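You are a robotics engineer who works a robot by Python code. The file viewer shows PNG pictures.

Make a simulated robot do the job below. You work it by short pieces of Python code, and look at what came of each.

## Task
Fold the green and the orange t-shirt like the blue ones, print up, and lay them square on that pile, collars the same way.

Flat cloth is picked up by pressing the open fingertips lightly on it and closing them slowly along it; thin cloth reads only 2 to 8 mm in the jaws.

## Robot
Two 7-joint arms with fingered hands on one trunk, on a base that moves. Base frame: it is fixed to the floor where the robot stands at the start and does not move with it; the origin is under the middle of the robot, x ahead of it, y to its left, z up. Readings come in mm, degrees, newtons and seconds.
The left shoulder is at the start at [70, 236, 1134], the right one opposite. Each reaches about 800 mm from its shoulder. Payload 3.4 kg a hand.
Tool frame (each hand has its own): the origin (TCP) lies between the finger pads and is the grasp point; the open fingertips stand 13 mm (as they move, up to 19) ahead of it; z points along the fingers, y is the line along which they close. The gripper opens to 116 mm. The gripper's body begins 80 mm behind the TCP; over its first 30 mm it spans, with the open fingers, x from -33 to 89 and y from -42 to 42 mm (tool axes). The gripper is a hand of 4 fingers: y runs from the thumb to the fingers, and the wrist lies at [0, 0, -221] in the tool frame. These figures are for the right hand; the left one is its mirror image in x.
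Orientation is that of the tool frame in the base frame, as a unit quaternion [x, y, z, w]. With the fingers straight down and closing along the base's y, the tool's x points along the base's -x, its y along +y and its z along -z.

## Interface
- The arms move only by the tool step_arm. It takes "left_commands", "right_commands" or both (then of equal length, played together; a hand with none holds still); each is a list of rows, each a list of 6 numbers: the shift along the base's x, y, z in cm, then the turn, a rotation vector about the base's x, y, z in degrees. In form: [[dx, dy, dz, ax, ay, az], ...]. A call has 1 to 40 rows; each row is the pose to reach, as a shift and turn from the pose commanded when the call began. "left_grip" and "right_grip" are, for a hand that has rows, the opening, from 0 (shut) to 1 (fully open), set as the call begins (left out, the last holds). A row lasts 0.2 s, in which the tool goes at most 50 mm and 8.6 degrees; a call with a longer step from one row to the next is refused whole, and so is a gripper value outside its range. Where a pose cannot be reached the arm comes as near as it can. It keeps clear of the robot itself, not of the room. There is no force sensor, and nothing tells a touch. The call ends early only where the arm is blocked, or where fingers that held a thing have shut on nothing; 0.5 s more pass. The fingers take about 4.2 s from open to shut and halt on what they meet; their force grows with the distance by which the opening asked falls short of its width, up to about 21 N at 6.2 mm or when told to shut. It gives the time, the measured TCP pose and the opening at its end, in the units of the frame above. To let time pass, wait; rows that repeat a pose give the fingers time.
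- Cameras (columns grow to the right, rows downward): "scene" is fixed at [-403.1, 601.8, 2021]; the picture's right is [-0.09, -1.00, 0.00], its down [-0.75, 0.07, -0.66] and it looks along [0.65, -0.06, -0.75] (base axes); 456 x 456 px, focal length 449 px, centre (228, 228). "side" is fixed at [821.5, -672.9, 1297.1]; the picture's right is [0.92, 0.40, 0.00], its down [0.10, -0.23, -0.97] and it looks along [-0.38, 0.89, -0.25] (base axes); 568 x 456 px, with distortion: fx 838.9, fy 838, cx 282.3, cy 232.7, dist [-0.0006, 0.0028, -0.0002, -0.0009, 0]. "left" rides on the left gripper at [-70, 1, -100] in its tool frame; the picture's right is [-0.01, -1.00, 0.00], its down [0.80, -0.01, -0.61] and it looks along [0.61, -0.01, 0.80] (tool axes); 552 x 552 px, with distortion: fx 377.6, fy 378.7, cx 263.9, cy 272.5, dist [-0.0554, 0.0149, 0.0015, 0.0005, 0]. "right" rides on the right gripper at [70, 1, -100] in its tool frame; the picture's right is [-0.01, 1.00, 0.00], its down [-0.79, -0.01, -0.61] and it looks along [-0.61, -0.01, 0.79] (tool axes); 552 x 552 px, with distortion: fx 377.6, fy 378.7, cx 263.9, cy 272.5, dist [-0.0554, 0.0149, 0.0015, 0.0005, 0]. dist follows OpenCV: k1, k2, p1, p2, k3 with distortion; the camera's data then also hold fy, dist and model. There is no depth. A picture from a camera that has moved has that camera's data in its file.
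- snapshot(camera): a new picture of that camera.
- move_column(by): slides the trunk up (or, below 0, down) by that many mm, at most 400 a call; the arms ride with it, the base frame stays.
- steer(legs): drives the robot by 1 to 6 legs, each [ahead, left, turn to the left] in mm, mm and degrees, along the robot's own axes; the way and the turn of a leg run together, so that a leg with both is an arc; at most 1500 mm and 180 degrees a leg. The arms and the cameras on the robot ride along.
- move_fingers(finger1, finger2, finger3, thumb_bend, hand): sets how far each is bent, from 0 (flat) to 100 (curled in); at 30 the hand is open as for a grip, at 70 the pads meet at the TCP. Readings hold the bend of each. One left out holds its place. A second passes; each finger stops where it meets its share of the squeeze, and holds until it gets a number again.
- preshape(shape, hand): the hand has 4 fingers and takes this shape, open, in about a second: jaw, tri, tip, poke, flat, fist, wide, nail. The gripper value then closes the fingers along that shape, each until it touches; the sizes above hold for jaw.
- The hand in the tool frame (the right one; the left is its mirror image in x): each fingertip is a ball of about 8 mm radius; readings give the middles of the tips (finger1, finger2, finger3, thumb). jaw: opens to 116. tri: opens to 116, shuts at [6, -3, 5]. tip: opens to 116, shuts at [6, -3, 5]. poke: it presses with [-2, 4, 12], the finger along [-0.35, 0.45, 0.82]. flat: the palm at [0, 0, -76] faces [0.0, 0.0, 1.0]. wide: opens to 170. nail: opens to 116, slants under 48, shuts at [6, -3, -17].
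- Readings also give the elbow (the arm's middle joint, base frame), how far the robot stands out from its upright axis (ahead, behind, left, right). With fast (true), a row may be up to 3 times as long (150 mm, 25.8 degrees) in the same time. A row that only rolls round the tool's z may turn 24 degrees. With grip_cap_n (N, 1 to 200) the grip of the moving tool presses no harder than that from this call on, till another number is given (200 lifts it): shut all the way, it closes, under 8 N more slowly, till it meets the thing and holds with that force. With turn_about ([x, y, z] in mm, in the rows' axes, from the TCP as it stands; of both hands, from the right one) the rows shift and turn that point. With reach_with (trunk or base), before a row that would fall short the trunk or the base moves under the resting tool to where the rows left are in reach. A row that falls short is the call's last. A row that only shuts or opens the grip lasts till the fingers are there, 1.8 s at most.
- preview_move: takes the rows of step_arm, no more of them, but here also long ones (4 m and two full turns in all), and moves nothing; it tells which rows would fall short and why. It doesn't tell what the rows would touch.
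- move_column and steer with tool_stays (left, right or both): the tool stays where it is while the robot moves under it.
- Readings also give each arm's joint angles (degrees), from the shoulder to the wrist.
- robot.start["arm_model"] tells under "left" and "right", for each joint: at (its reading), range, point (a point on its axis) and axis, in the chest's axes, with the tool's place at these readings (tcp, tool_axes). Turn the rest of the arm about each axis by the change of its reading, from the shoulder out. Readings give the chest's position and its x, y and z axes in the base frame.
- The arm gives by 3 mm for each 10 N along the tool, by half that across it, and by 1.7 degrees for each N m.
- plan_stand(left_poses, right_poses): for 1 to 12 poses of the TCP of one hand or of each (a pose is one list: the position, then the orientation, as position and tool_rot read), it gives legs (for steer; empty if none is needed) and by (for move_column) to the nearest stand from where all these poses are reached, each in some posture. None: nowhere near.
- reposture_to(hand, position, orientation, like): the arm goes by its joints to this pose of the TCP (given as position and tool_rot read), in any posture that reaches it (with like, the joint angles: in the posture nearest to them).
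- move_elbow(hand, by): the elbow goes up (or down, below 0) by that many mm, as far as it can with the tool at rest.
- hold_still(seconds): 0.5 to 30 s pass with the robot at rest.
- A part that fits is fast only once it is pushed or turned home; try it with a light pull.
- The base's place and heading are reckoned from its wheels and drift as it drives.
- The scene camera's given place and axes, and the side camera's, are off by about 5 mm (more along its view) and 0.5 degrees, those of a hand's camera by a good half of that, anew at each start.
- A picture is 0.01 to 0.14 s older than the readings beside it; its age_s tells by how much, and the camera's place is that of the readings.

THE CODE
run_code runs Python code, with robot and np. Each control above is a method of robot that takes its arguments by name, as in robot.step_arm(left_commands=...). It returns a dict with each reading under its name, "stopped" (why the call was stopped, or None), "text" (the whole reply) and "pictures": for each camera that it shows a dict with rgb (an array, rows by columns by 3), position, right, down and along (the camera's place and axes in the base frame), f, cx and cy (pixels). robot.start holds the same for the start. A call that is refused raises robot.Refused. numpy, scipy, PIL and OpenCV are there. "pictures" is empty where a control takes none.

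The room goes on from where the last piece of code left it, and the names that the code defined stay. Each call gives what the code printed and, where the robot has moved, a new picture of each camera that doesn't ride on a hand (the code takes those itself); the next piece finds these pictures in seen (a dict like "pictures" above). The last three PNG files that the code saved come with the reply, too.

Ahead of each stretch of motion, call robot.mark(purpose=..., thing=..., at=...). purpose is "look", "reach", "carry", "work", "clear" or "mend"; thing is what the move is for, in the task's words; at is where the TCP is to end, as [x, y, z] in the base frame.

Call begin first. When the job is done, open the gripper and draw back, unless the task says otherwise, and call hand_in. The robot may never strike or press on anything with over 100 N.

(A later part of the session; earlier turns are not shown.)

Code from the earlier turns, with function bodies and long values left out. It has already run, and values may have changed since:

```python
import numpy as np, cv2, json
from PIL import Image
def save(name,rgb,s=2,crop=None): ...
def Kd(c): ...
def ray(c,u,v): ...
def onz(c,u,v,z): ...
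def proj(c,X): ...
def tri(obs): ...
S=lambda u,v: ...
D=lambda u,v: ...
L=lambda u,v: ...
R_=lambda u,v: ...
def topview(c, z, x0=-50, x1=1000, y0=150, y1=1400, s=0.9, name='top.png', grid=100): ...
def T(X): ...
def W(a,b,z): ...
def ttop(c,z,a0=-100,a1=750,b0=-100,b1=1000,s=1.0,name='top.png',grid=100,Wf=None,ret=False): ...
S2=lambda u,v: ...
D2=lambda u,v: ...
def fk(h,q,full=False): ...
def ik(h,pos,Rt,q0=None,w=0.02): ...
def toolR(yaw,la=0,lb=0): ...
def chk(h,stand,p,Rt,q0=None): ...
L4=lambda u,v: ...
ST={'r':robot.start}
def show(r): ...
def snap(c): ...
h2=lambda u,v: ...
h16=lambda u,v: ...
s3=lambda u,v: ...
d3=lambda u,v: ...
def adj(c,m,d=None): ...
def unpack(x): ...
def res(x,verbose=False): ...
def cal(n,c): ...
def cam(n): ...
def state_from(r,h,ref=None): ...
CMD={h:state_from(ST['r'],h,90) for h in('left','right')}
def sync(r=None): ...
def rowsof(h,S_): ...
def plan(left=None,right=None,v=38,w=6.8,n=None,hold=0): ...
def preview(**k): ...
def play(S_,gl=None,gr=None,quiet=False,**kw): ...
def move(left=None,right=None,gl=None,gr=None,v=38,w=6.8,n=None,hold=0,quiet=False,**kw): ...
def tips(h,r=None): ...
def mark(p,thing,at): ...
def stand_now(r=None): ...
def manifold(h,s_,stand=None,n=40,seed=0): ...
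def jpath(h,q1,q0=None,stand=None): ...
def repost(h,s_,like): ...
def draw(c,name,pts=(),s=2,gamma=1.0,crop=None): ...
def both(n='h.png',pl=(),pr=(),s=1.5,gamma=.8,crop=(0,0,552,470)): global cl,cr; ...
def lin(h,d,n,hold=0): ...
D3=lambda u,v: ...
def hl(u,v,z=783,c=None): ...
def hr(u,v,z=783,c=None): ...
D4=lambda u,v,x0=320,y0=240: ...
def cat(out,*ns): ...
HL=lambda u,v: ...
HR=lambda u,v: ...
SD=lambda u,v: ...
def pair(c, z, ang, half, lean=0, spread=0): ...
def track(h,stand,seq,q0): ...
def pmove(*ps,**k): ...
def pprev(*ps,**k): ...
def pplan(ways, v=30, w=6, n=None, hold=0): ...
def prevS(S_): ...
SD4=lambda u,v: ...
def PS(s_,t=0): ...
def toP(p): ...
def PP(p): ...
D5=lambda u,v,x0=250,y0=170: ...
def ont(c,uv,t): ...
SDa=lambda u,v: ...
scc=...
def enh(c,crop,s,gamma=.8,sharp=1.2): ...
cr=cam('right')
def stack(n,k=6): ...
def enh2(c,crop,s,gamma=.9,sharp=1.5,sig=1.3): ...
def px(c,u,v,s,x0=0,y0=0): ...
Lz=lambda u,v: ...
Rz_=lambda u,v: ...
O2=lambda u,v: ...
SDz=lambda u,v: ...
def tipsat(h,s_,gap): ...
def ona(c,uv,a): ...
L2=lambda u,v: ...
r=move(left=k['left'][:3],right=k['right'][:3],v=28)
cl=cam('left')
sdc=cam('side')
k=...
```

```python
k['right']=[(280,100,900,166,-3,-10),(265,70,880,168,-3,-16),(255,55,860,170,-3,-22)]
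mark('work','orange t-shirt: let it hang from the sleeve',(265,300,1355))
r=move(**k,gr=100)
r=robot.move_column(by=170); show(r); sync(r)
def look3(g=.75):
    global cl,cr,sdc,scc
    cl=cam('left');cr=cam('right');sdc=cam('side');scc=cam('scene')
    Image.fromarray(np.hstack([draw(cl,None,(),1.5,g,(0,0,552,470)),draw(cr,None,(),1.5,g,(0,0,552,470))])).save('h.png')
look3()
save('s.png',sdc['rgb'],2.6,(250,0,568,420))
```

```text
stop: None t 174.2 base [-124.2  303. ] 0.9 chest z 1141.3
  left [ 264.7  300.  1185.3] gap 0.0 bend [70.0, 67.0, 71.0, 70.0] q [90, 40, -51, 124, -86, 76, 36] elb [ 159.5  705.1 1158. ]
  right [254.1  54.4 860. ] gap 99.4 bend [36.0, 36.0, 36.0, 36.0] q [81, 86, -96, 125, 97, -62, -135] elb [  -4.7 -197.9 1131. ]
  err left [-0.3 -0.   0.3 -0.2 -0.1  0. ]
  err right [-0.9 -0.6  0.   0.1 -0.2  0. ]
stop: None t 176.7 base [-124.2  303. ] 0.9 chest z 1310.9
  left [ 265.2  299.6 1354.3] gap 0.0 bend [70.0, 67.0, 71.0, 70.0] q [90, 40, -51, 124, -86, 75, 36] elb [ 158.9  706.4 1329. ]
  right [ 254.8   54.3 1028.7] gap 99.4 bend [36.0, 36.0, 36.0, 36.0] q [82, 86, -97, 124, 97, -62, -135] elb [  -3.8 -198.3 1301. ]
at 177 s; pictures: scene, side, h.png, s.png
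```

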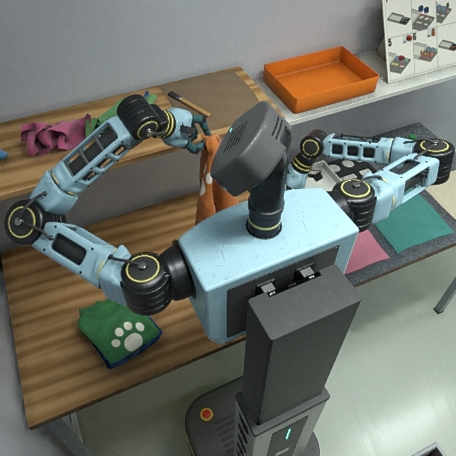

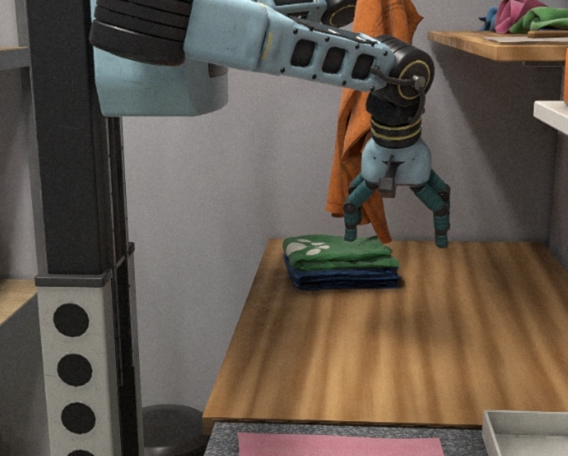

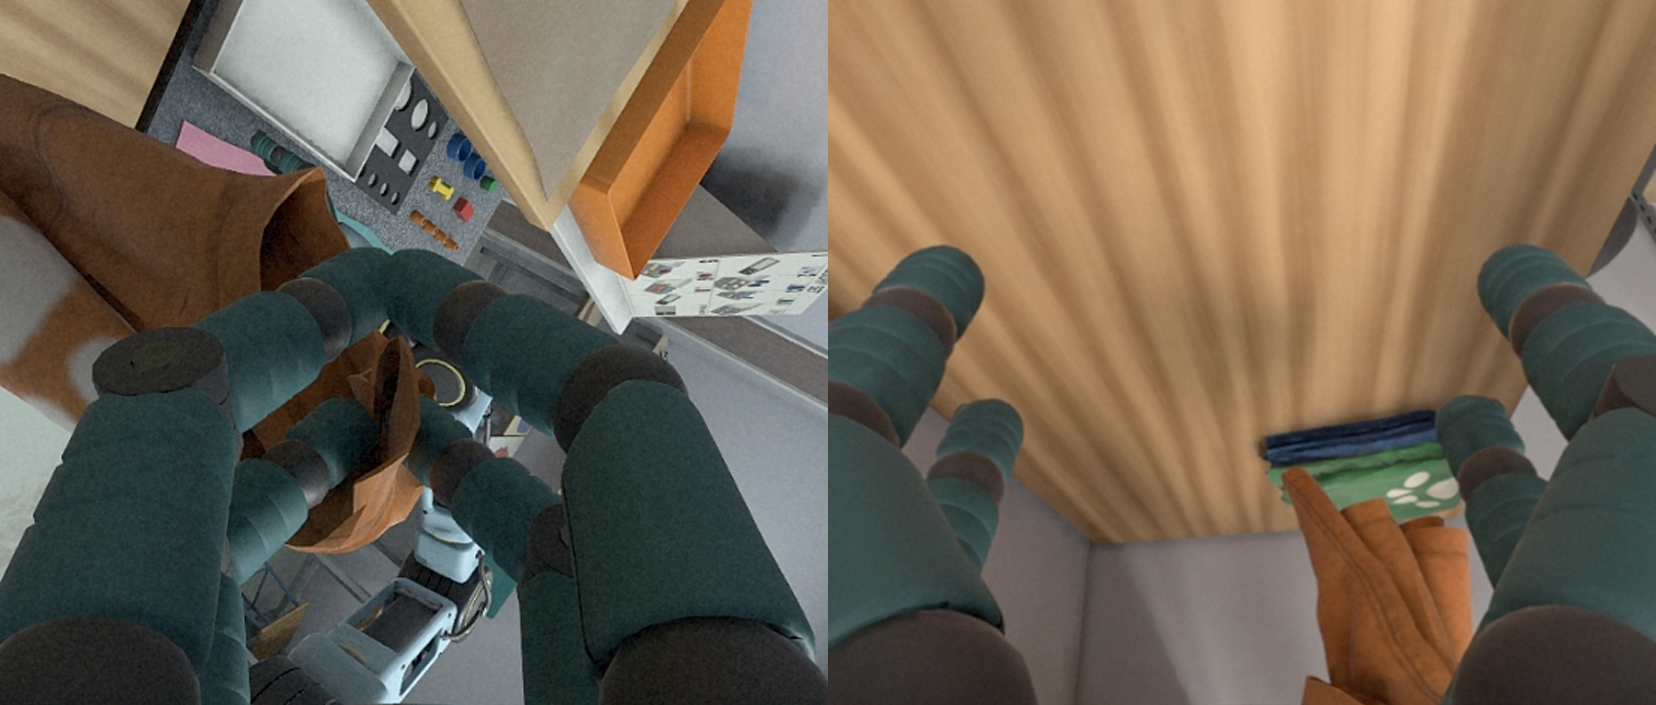

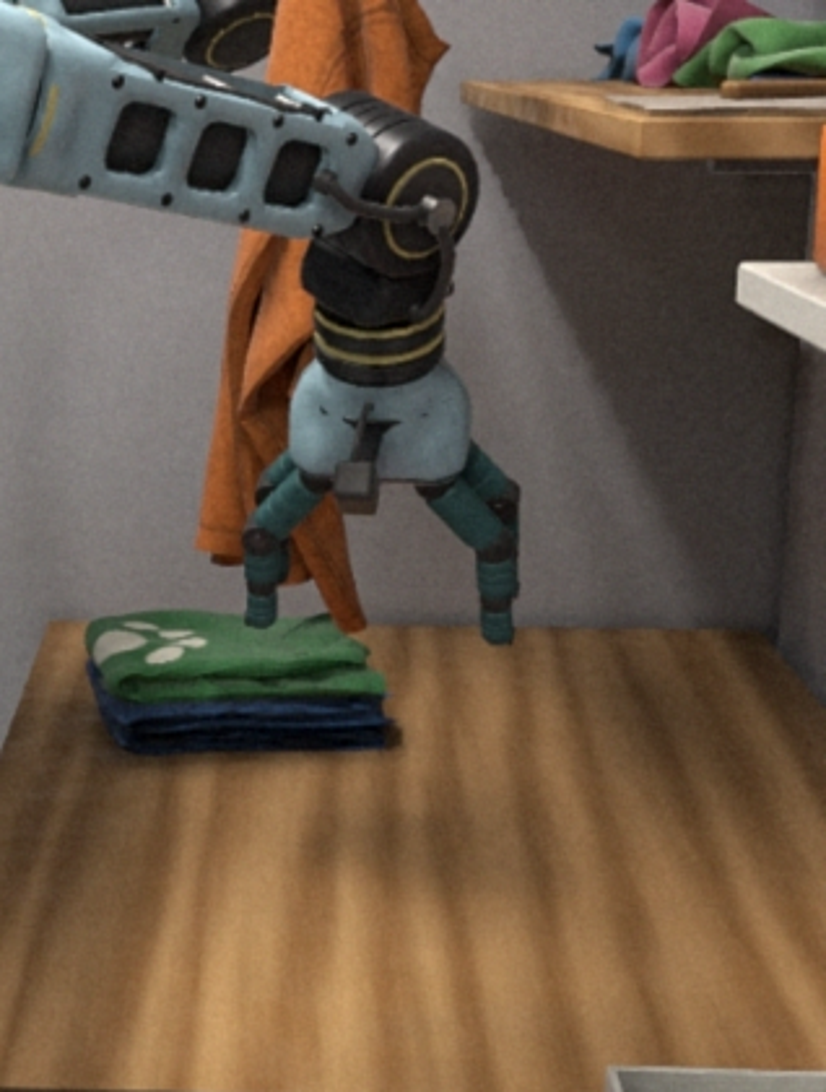

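```python
look3()
SS=lambda u,v:px(sdc,u,v,2.6,250,0)
for n,o in dict(tip=[SS(358,630),HR(1293,470)],hem2=[SS(198,548),HR(1465,528)]).items():
    X_,e=tri(o);print(n,T(X_),e)
Image.fromarray(np.hstack([enh2(sdc,(310,0,440,260),4,sharp=.7,sig=2),enh2(scc,(170,110,250,240),8,sharp=.7,sig=2)])).save('s.png')
Image.fromarray(enh2(cr,(280,290,460,520),5,sharp=1,sig=2)).save('r.png')
Image.fromarray(enh2(cl,(0,30,320,400),3.2,sharp=1,sig=3,gamma=.7)).save('l.png')
```

```text
tip [252.9 298.1 941.5] [array([-0.8, -0.1]), array([-1.3, -0. ])]
hem2 [156.1 283.  994.9] [array([0.2, 0.7]), array([0.7, 1.4])]
at 179 s; pictures: s.png, r.png, l.png
```

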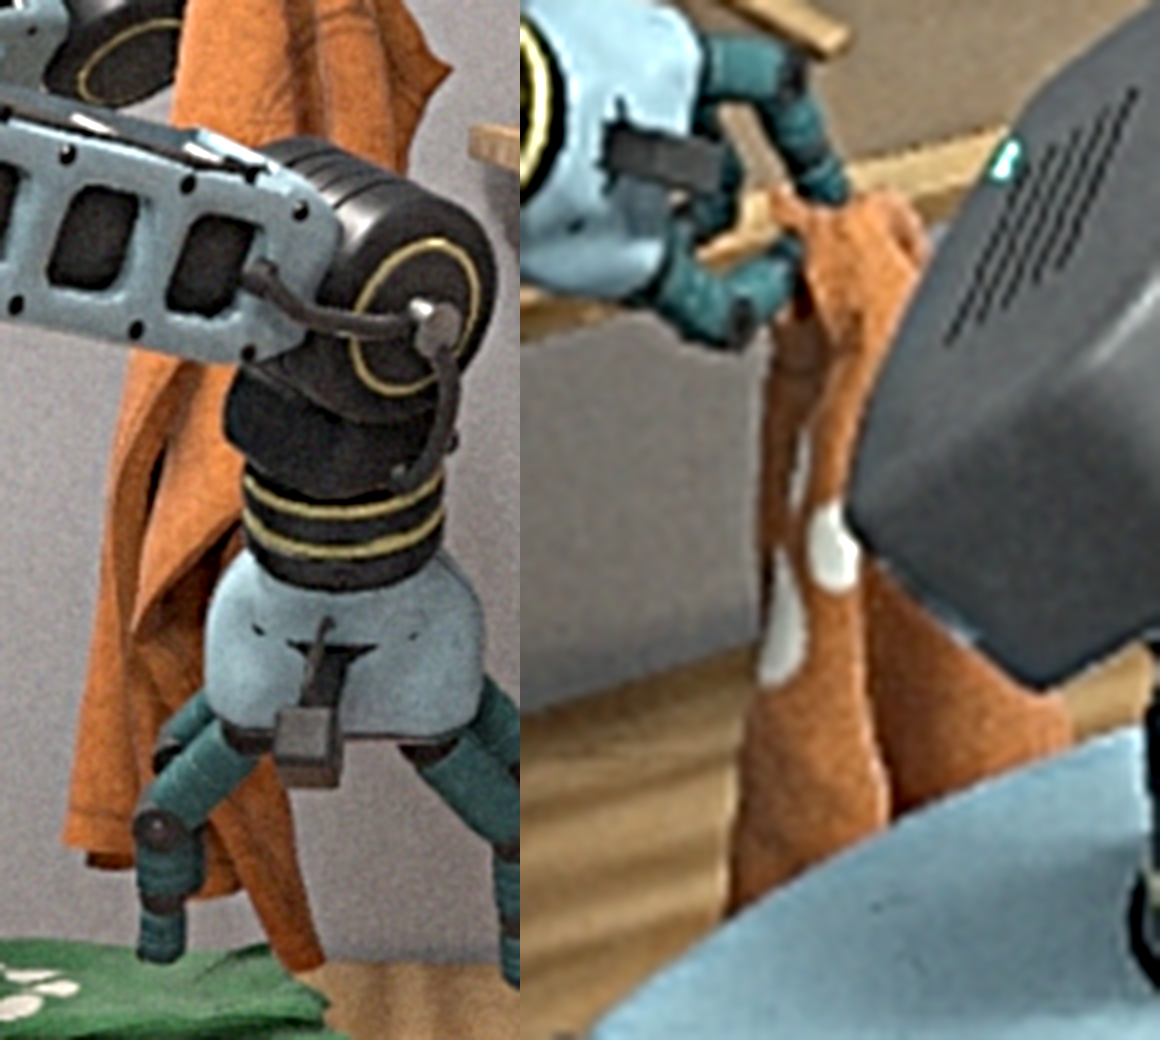

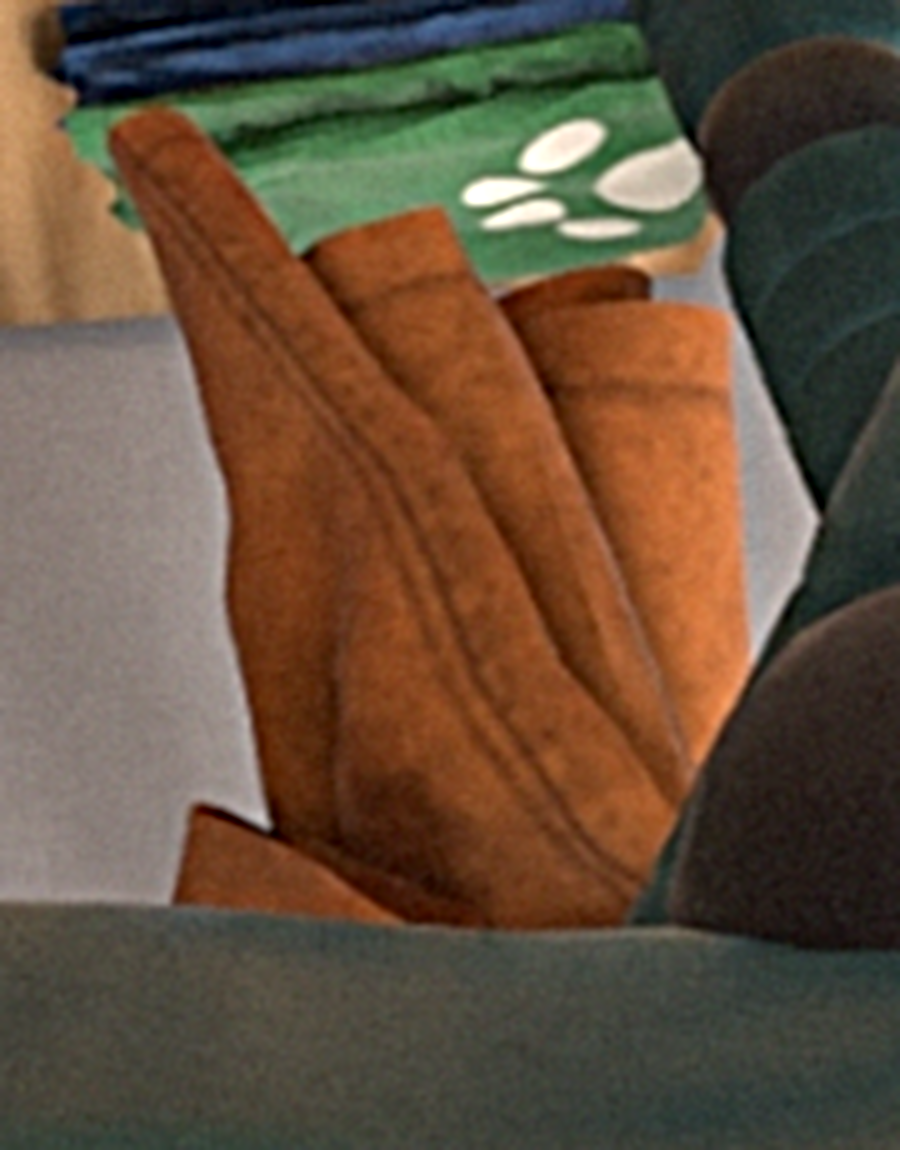

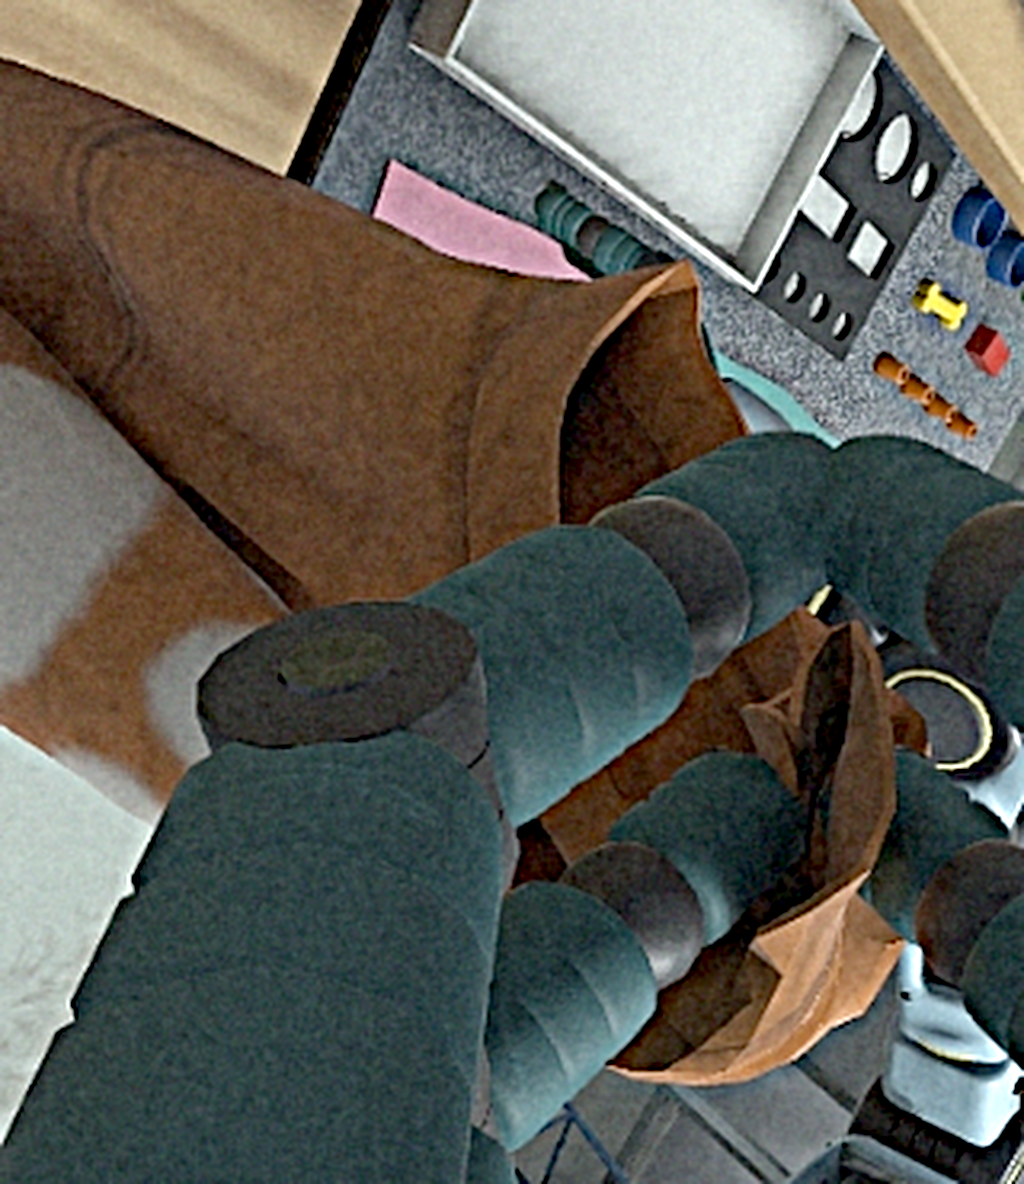

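```python
import inspect
print(CMD)
look3()
save('sd.png',sdc['rgb'],2)
save('sc.png',scc['rgb'],2)
```

```text
{'left': array([ 265.24910603,  299.57201429, 1354.3       ,  129.75347365,
        -22.09544227,   45.02734291]), 'right': array([ 254.75397023,   54.28843938, 1028.7       ,  170.05942036,
         -3.17358163,  -21.98982214])}
at 181 s; pictures: h.png, sd.png, sc.png
```

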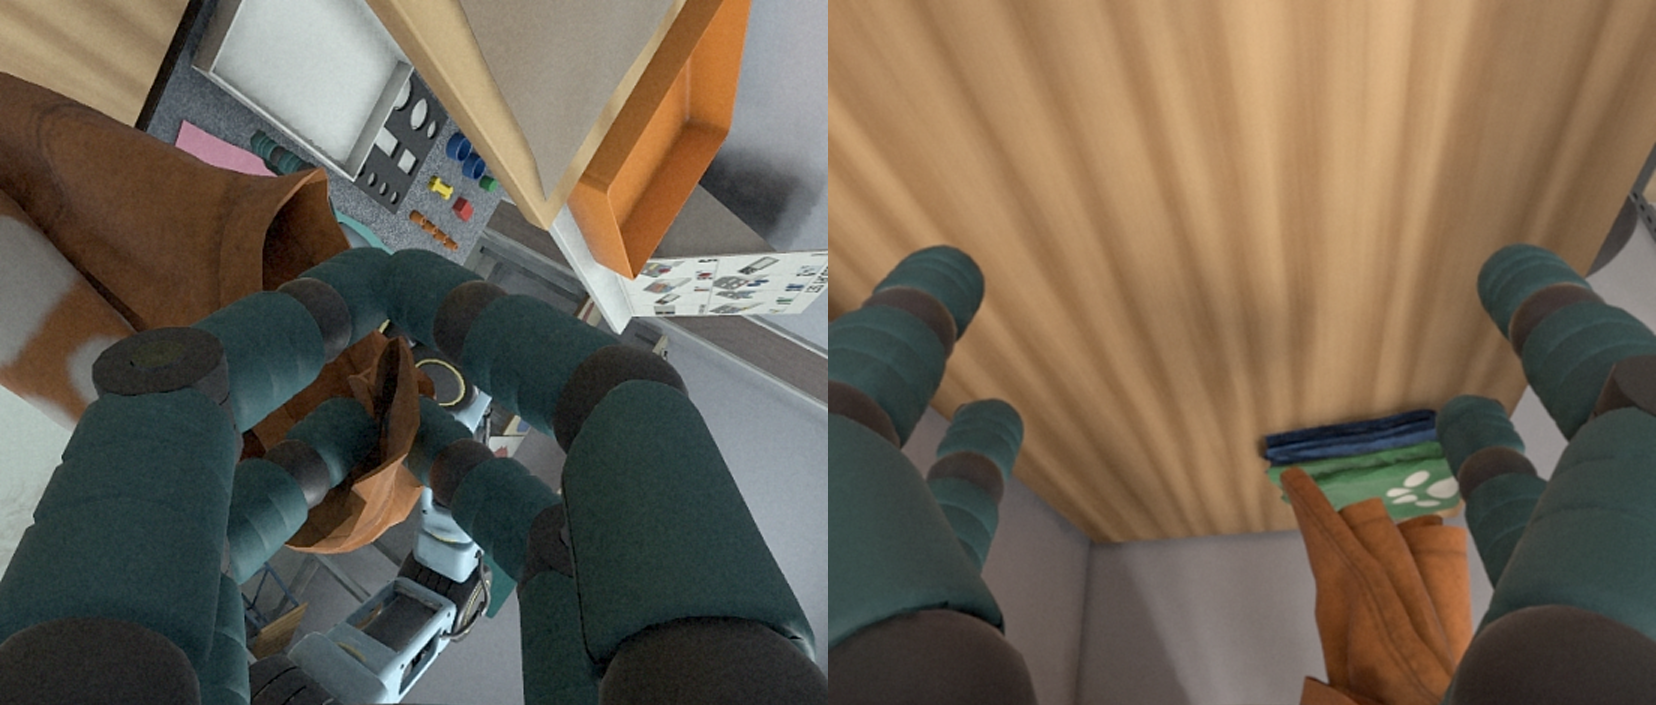

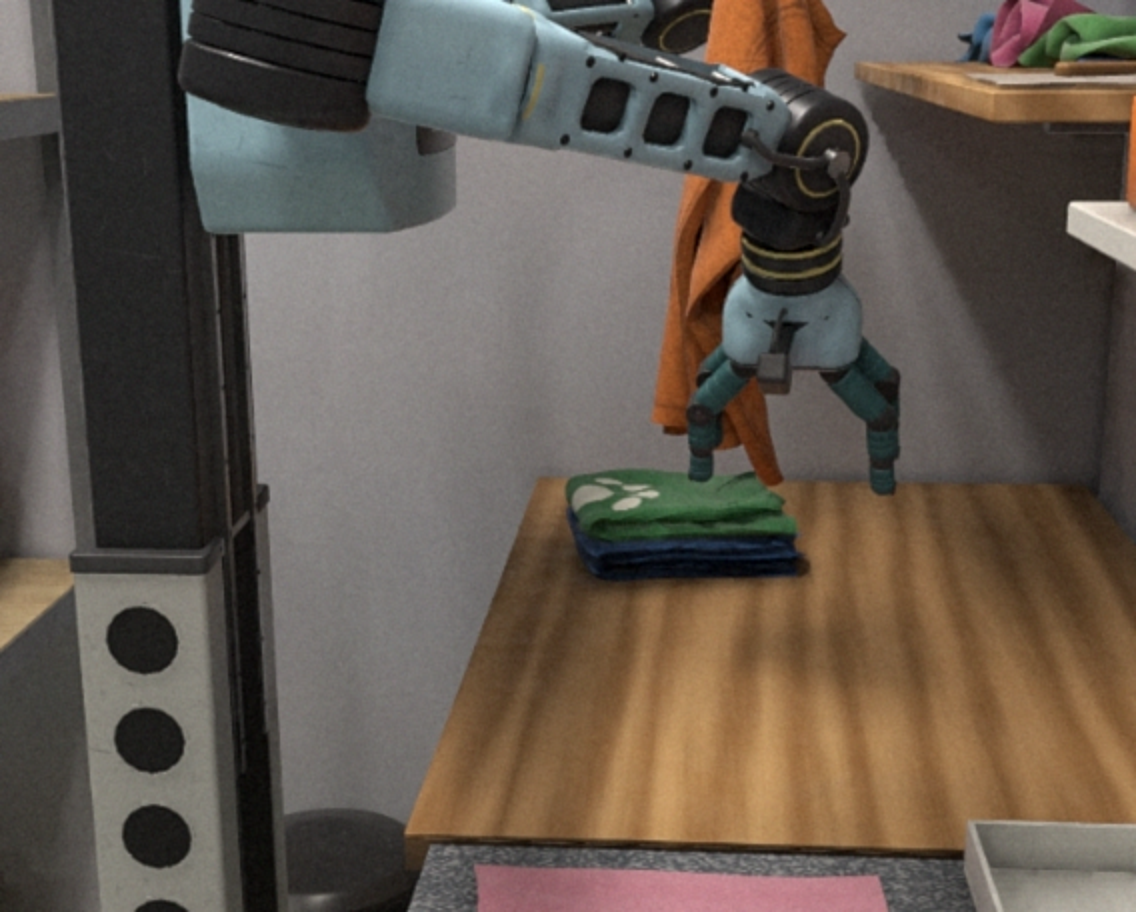

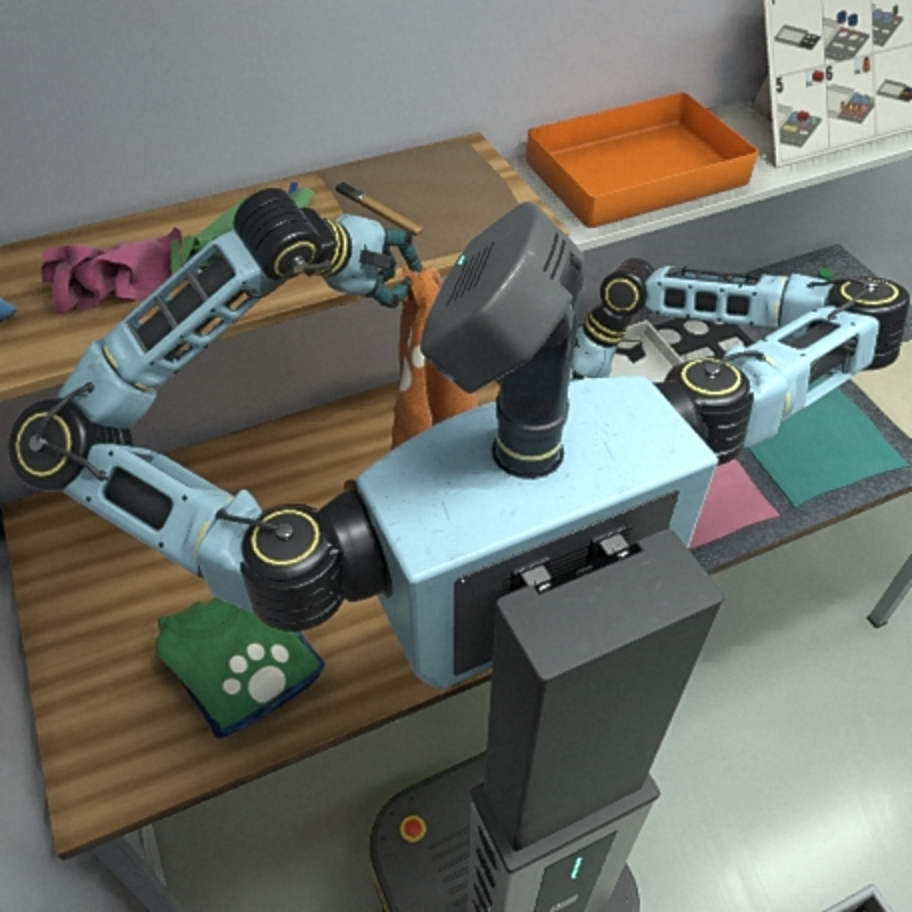

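```python
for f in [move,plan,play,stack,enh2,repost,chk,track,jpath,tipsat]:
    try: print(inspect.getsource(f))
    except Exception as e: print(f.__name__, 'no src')
cr=stack('right',8); cl=stack('left',8); sdc=stack('side',8)
x=enh2(cr,(270,280,500,552),4); print(type(x))
```

```text
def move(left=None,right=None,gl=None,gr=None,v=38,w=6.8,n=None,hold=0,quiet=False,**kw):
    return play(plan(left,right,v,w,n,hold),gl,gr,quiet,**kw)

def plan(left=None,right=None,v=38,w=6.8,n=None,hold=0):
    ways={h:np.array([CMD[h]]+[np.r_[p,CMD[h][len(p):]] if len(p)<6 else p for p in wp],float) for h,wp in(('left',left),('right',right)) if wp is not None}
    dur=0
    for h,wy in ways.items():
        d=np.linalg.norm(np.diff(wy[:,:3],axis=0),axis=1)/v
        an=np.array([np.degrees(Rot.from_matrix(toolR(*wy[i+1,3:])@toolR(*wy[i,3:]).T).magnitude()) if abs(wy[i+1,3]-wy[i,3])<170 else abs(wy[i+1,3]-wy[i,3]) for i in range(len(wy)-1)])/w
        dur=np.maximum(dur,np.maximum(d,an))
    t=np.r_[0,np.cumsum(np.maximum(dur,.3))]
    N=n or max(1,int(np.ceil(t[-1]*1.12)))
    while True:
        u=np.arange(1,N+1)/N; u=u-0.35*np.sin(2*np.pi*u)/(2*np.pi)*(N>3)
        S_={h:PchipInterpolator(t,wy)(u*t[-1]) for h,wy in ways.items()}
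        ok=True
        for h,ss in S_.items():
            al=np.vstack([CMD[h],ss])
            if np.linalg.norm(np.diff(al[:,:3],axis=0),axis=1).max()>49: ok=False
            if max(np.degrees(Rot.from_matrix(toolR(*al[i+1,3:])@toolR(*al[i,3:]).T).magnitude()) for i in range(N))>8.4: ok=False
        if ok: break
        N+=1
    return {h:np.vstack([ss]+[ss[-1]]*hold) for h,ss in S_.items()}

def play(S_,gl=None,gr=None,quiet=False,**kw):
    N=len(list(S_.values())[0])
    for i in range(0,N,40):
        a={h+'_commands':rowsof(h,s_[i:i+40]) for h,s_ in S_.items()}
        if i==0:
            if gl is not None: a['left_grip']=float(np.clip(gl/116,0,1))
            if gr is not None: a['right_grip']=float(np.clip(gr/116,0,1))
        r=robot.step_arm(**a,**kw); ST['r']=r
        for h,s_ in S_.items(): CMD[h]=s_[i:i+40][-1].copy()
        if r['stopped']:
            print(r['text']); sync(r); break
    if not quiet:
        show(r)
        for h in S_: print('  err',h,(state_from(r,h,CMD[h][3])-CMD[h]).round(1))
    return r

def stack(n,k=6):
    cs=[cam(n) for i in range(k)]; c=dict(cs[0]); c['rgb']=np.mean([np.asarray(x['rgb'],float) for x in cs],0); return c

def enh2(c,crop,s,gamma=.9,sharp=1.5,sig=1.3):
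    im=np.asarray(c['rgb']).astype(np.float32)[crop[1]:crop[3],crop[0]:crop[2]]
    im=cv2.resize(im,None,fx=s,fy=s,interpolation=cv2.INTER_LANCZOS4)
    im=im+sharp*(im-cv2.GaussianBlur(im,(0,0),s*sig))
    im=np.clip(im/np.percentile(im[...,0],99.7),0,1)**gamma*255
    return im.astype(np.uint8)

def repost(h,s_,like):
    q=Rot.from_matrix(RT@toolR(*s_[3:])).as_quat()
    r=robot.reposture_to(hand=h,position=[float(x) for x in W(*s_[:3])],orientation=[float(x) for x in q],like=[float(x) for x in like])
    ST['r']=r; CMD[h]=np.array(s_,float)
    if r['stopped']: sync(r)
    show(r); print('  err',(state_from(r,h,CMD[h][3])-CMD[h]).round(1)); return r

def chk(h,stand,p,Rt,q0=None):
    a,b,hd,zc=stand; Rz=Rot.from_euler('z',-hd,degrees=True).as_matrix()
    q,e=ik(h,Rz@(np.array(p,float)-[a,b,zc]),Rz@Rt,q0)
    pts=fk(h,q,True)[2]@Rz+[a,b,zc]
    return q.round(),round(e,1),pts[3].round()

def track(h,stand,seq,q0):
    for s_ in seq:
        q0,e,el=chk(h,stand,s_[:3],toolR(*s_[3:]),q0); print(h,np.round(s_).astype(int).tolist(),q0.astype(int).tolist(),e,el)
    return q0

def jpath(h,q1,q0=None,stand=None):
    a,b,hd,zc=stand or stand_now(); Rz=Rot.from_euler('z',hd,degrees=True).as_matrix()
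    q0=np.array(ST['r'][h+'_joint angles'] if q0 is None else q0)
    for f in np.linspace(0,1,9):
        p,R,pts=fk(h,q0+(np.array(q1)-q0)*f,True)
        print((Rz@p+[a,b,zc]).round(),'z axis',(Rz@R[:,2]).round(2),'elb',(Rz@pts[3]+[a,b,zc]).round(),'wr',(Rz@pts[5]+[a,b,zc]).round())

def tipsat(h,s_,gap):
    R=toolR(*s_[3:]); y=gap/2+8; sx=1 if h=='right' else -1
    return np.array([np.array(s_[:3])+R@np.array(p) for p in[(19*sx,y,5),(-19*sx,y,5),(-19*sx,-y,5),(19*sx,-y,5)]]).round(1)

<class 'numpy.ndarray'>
at 184 s; pictures: none, as the robot has not moved
```

```python
from PIL import Image
Image.fromarray(enh2(cr,(280,290,480,552),4)[::-1,::-1]).save('a.png')
Image.fromarray(enh2(sdc,(300,0,460,270),4)).save('b.png')
Image.fromarray(enh2(cl,(0,0,330,400),3,gamma=.7)).save('c.png')
```

```text
at 184 s; pictures: a.png, b.png, c.png
```

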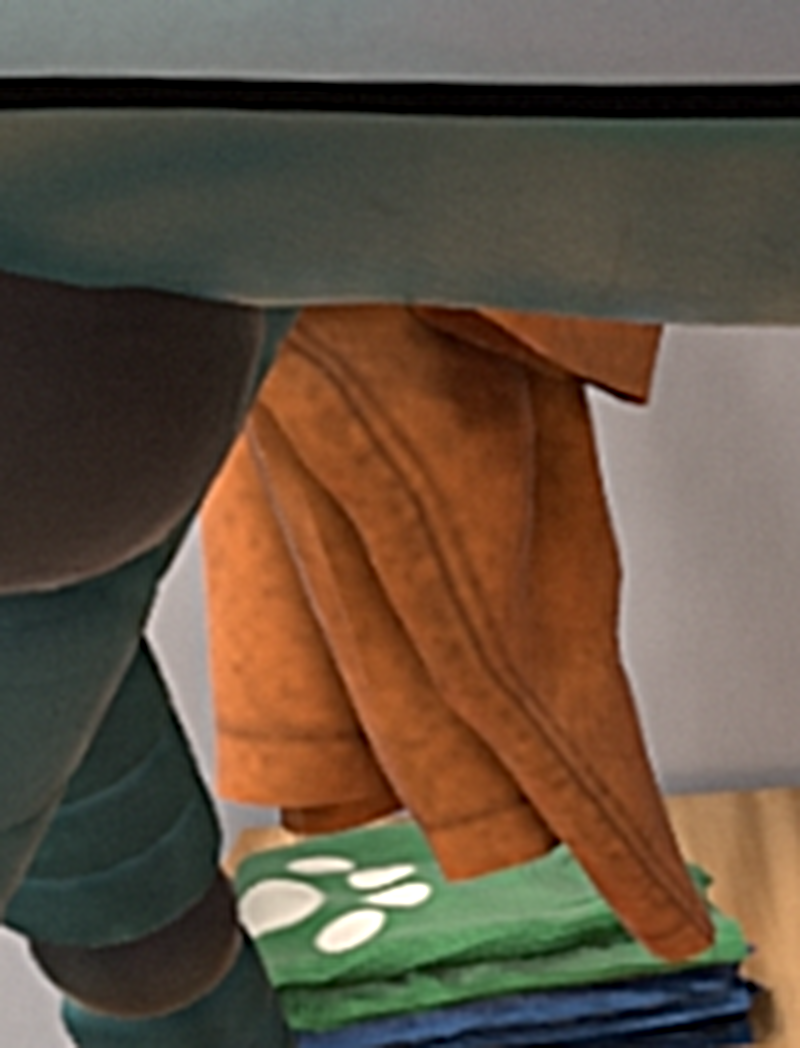

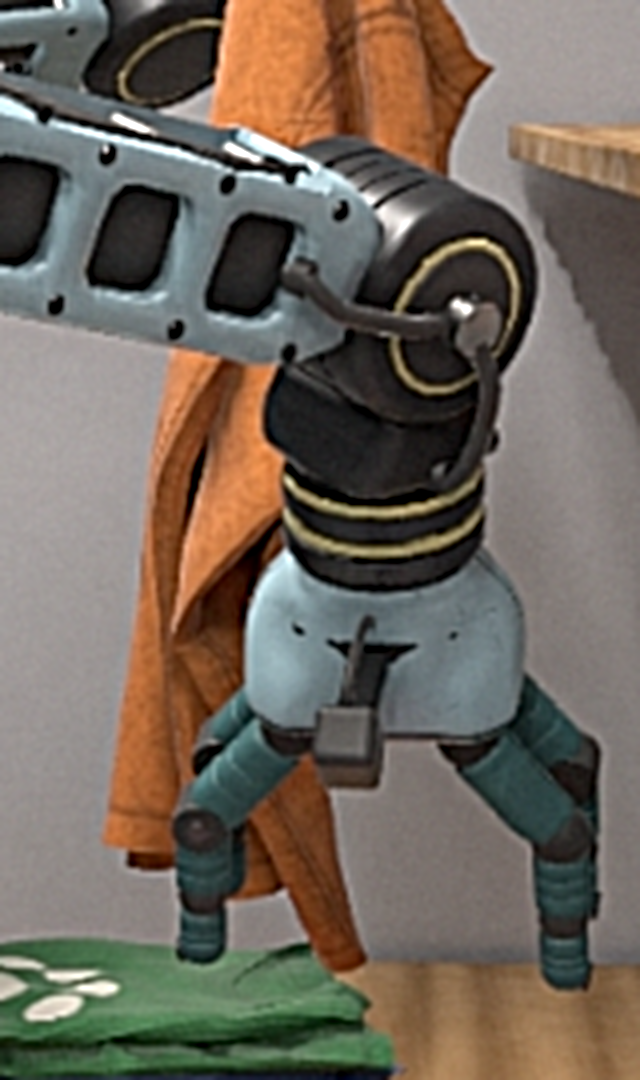

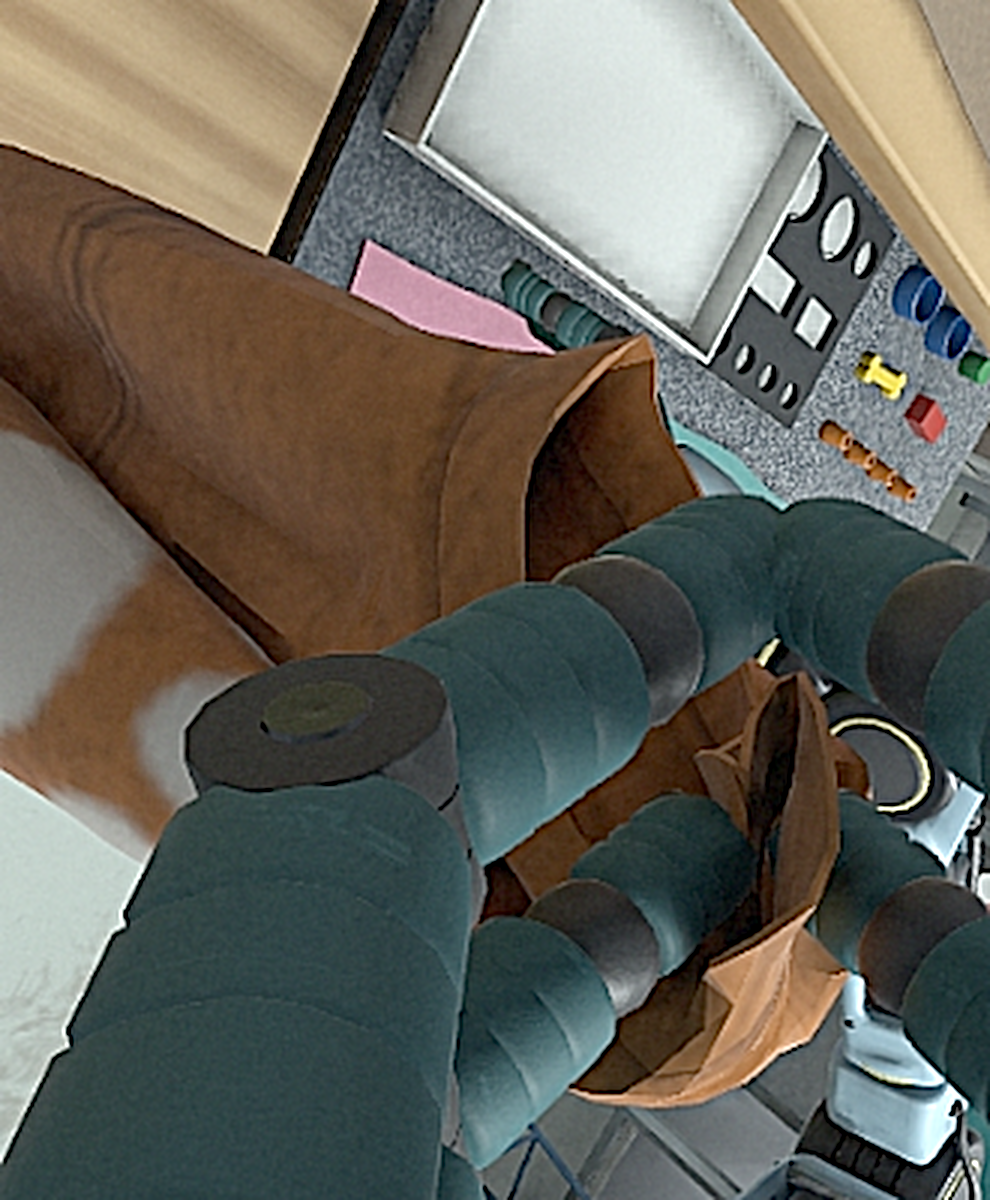

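```python
r=ST['r']
print(r['left_joint angles'], r['right_joint angles'])
for h in ('left','right'):
    m=robot.start['arm_model'][h]
    print(h,[j['range'] for j in (m['joints'] if 'joints' in m else [])] or m.keys())
st=stand_now(); print(st)
track('left',st,[[265,300,1354,130,-22,45],[270,300,1330,160,-25,40],[275,300,1300,190,-28,35],[275,300,1200,190,-28,35],[150,280,1030,190,-15,30],[20,260,860,190,0,30]],np.array(r['left_joint angles']))
print(tips('left'))
```

```text
[89.9, 40.0, -51.2, 123.7, -86.4, 75.0, 36.1] [82.4, 85.9, -97.1, 124.5, 97.3, -62.1, -135.2]
left dict_keys(['at', 'range', 'point', 'axis', 'slides', 'tcp', 'tool_axes'])
right dict_keys(['at', 'range', 'point', 'axis', 'slides', 'tcp', 'tool_axes'])
(np.float64(-125.9), np.float64(305.8), 0.9000000000000021, np.float64(1310.9))
left [265, 300, 1354, 130, -22, 45] [89, 40, -51, 123, -86, 75, 36] 0.0 [ 158.  705. 1328.]
left [270, 300, 1330, 160, -25, 40] [90, 40, -54, 126, -92, 77, 67] 0.0 [ 161.  701. 1328.]
left [275, 300, 1300, 190, -28, 35] [88, 38, -58, 128, -99, 80, 99] 0.0 [ 166.  695. 1321.]
left [275, 300, 1200, 190, -28, 35] [76, 43, -67, 136, -115, 71, 101] 0.0 [ 149.  713. 1270.]
left [150, 280, 1030, 190, -15, 30] [54, 37, -87, 142, -142, 73, 111] 3.9 [ 127.  688. 1176.]
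left [20, 260, 860, 190, 0, 30] [32, 33, -104, 124, -162, 56, 112] 0.0 [  61.  669. 1101.]
[[ 280.2  307.4 1341.9]
 [ 246.4  290.4 1345. ]
 [ 253.7  283.3 1356.2]
 [ 283.4  305.8 1350. ]]
at 184 s; pictures: none, as the robot has not moved
```

```python
print(robot.start['arm_model']['left']['range']); print(robot.start['arm_model']['right']['range'])
mark('carry','orange t-shirt',(275,290,1325))
r=move(left=[[275,290,1325,192,-28,35]],w=6,hold=4)
cr=stack('right',6); cl=stack('left',6); sdc=stack('side',6)
Image.fromarray(enh2(cr,(200,270,480,552),4)[::-1,::-1]).save('a.png')
Image.fromarray(enh2(sdc,(300,0,460,290),4)).save('b.png')
Image.fromarray(enh2(cl,(0,0,552,470),2,gamma=.7)).save('c.png')
```

```text
[[-66.0, 170.0], [-23.0, 147.0], [-147.0, 147.0], [2.0, 144.0], [-164.0, 164.0], [-115.0, 115.0], [-172.0, 172.0]]
[[-66.0, 170.0], [-23.0, 147.0], [-147.0, 147.0], [2.0, 144.0], [-164.0, 164.0], [-115.0, 115.0], [-172.0, 172.0]]
stop: None t 188.1 base [-124.1  303. ] 0.9 chest z 1310.9
  left [ 273.8  291.1 1326.3] gap 0.0 bend [70.0, 67.0, 71.0, 70.0] q [94, 35, -58, 125, -96, 81, 103] elb [ 170.8  685.4 1343. ]
  right [ 254.6   54.2 1029.5] gap 99.4 bend [36.0, 36.0, 36.0, 36.0] q [82, 86, -97, 125, 97, -62, -135] elb [  -3.8 -198.3 1301. ]
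  err left [-1.2  1.1  1.3  0.2 -0.1  0.1]
at 189 s; pictures: scene, side, a.png, b.png, c.png
```

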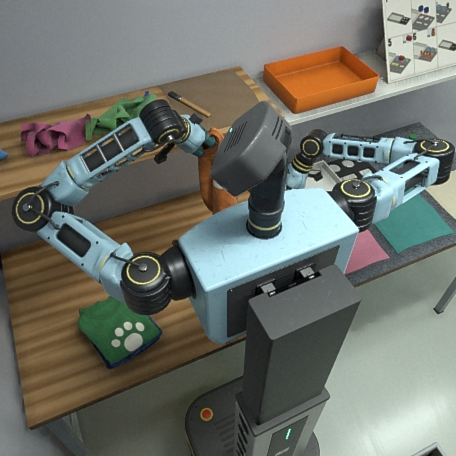

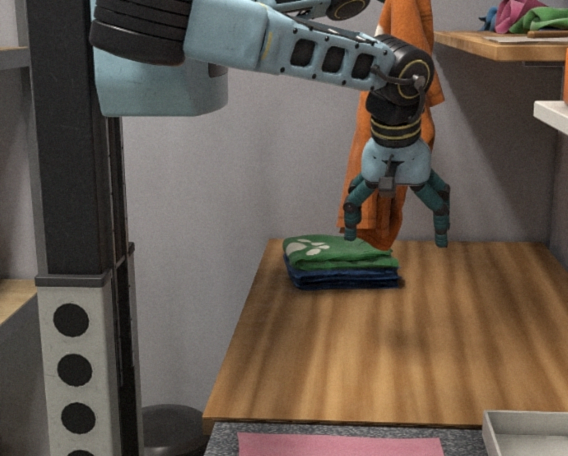

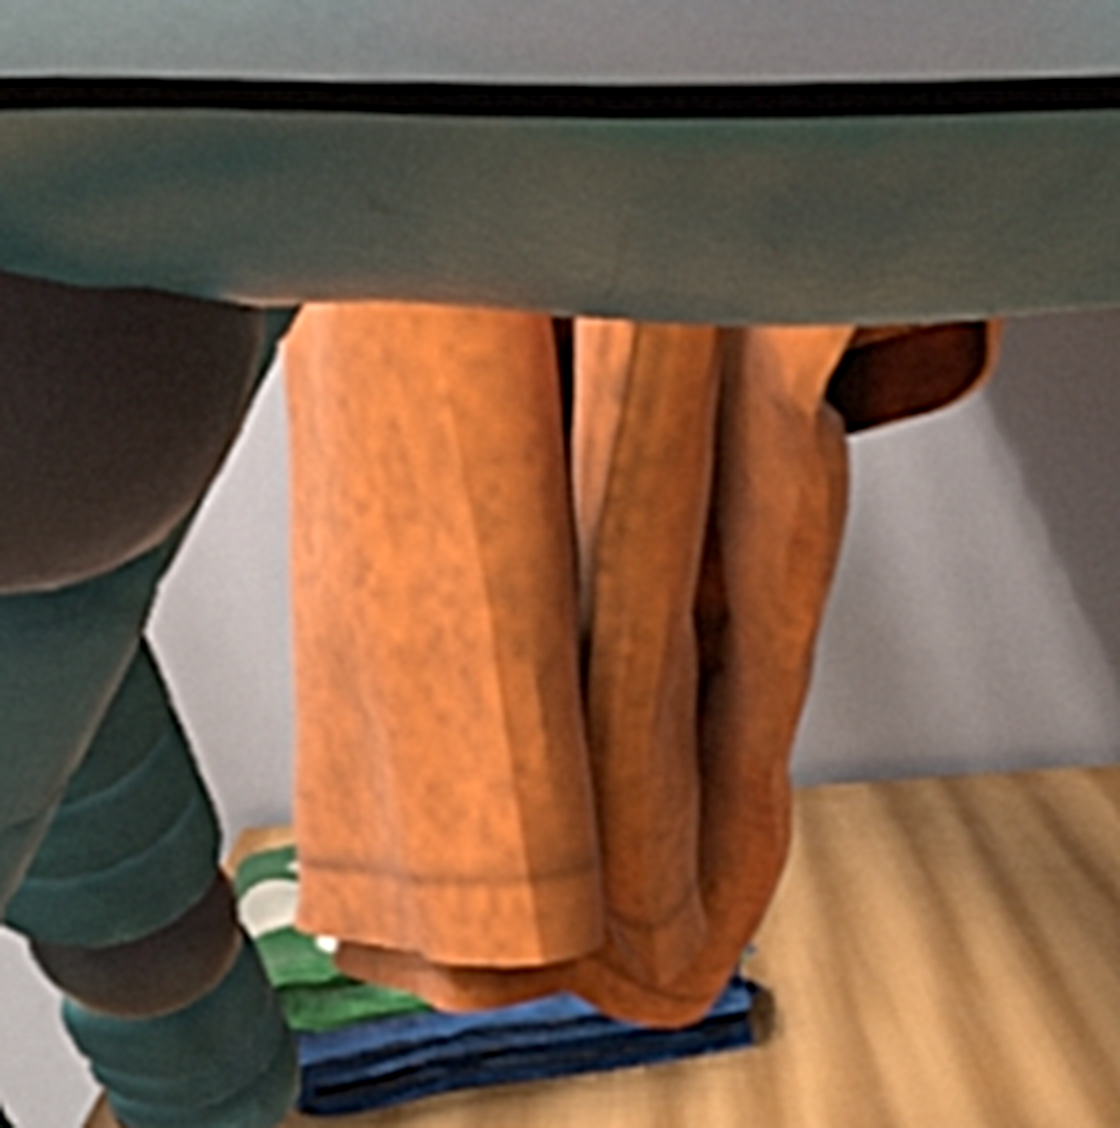

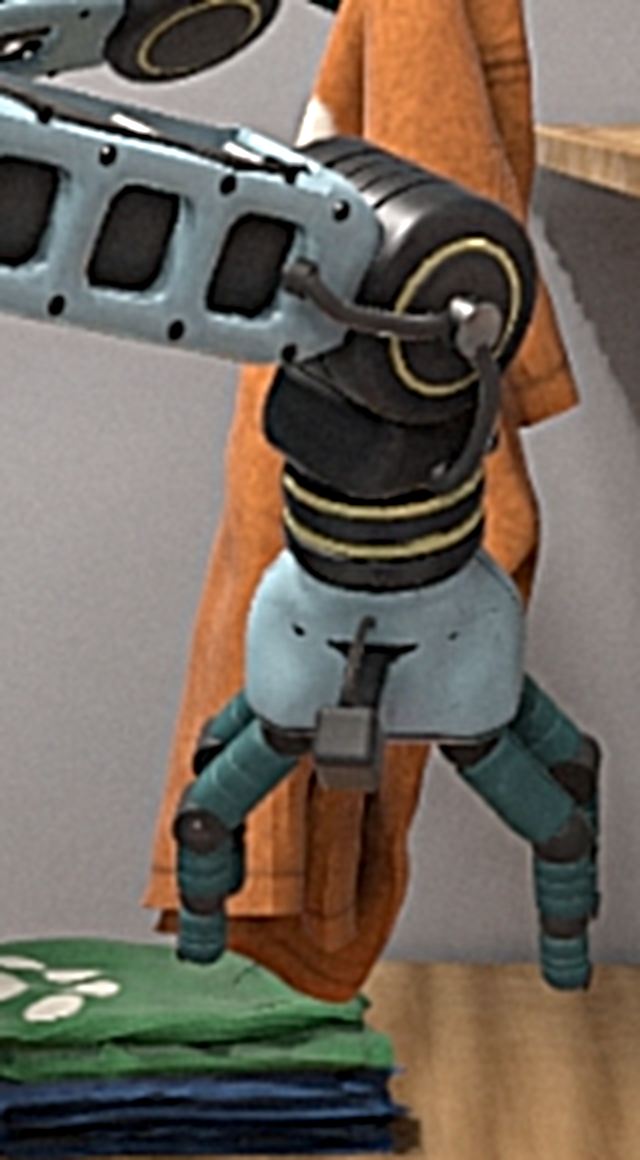

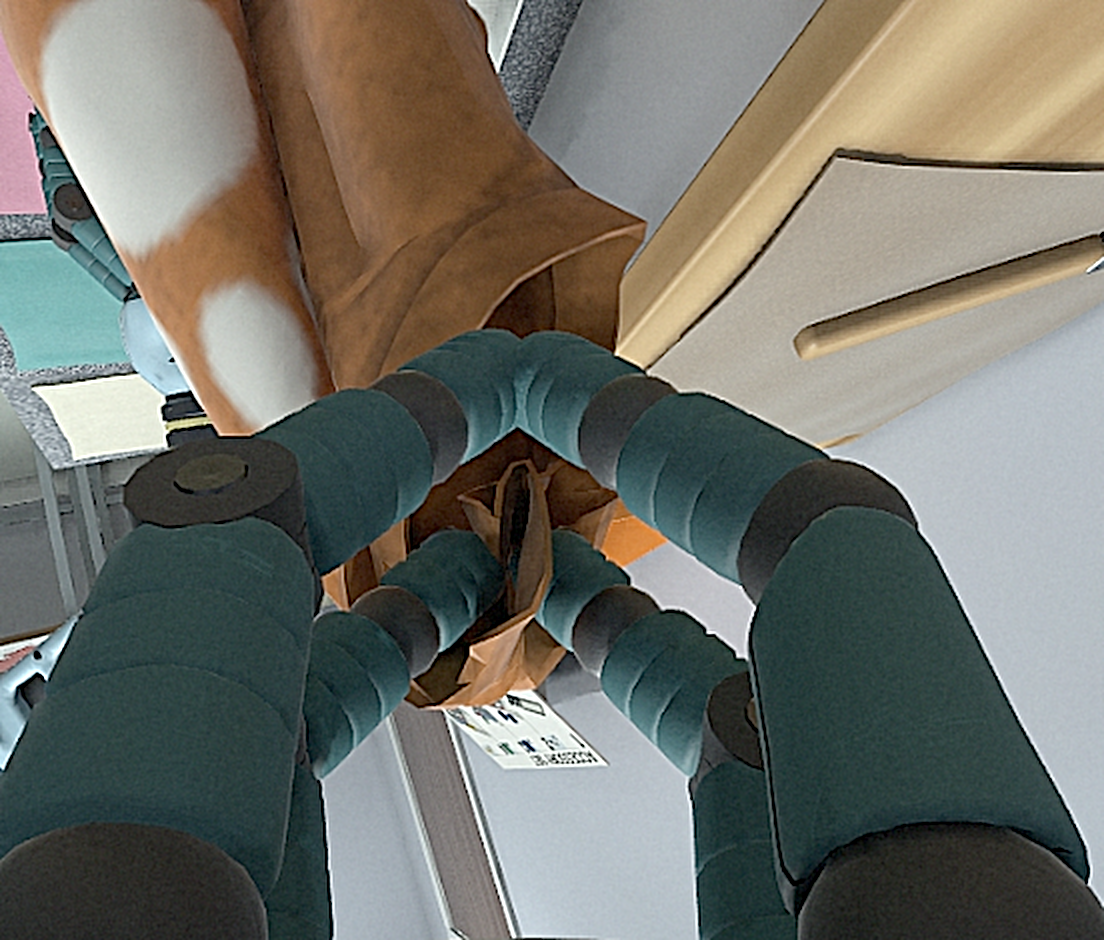

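```python
def R_(x,y,crop=(200,270,480,552),s=4):
    w=(crop[2]-crop[0])*s; h=(crop[3]-crop[1])*s
    return (cr,crop[0]+(w-1-x+.5)/s-.5,crop[1]+(h-1-y+.5)/s-.5)
def S_(x,y,crop=(300,0,460,290),s=4): return (sdc,crop[0]+(x+.5)/s-.5,crop[1]+(y+.5)/s-.5)
for n,a,b in [('tip',(680,1027),(335,1002)),('f1 left',(298,930),(142,908)),('f1 right',(603,948),(303,912)),('f3 bot',(668,987),(340,952)),('dark left',(335,968),(157,930)),('cuff low',(848,433),(520,428)),('cuff out',(993,360),(578,403)),('bulge',(790,850),(410,870))]:
    print(n,tri([R_(*a),S_(*b)]))
print(tips('left'))
print(cr['position'],T(cr['position']))
scc=stack('scene',6)
Image.fromarray(enh2(scc,(170,110,270,230),8)).save('a.png')
```

```text
tip (array([463.4, 555.5, 935.6]), [array([ 1.5, -0.1]), array([0.9, 0. ])])
f1 left (array([396.5, 515.5, 975.7]), [array([1.7, 1.7]), array([0.7, 0.9])])
f1 right (array([473.4, 478.4, 990.9]), [array([3.1, 0.6]), array([1.4, 0.4])])
f3 bot (array([477.2, 508.1, 969.2]), [array([ 0.1, -0. ]), array([ 0., -0.])])
dark left (array([403.2, 514.8, 967.8]), [array([1.9, 1.6]), array([0.8, 0.9])])
cuff low (array([ 458.5,  853.2, 1080.8]), [array([ 1.4, 37.2]), array([-0.6, 26.9])])
cuff out (array([ 506. ,  800. , 1103.6]), [array([ 7.5, 38.4]), array([ 4.8, 25.4])])
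bulge (array([ 509.9,  478.2, 1010.1]), [array([-1.9,  0.9]), array([-0.9,  0.3])])
[[ 271.2  299.6 1307.3]
 [ 266.6  269.6 1330.2]
 [ 280.2  274.2 1334.9]
 [ 277.4  304.  1312. ]]
[ 555.28790207  252.77235704 1095.18025747] [ 238.1  -46.  1095.2]
at 191 s; pictures: a.png
```

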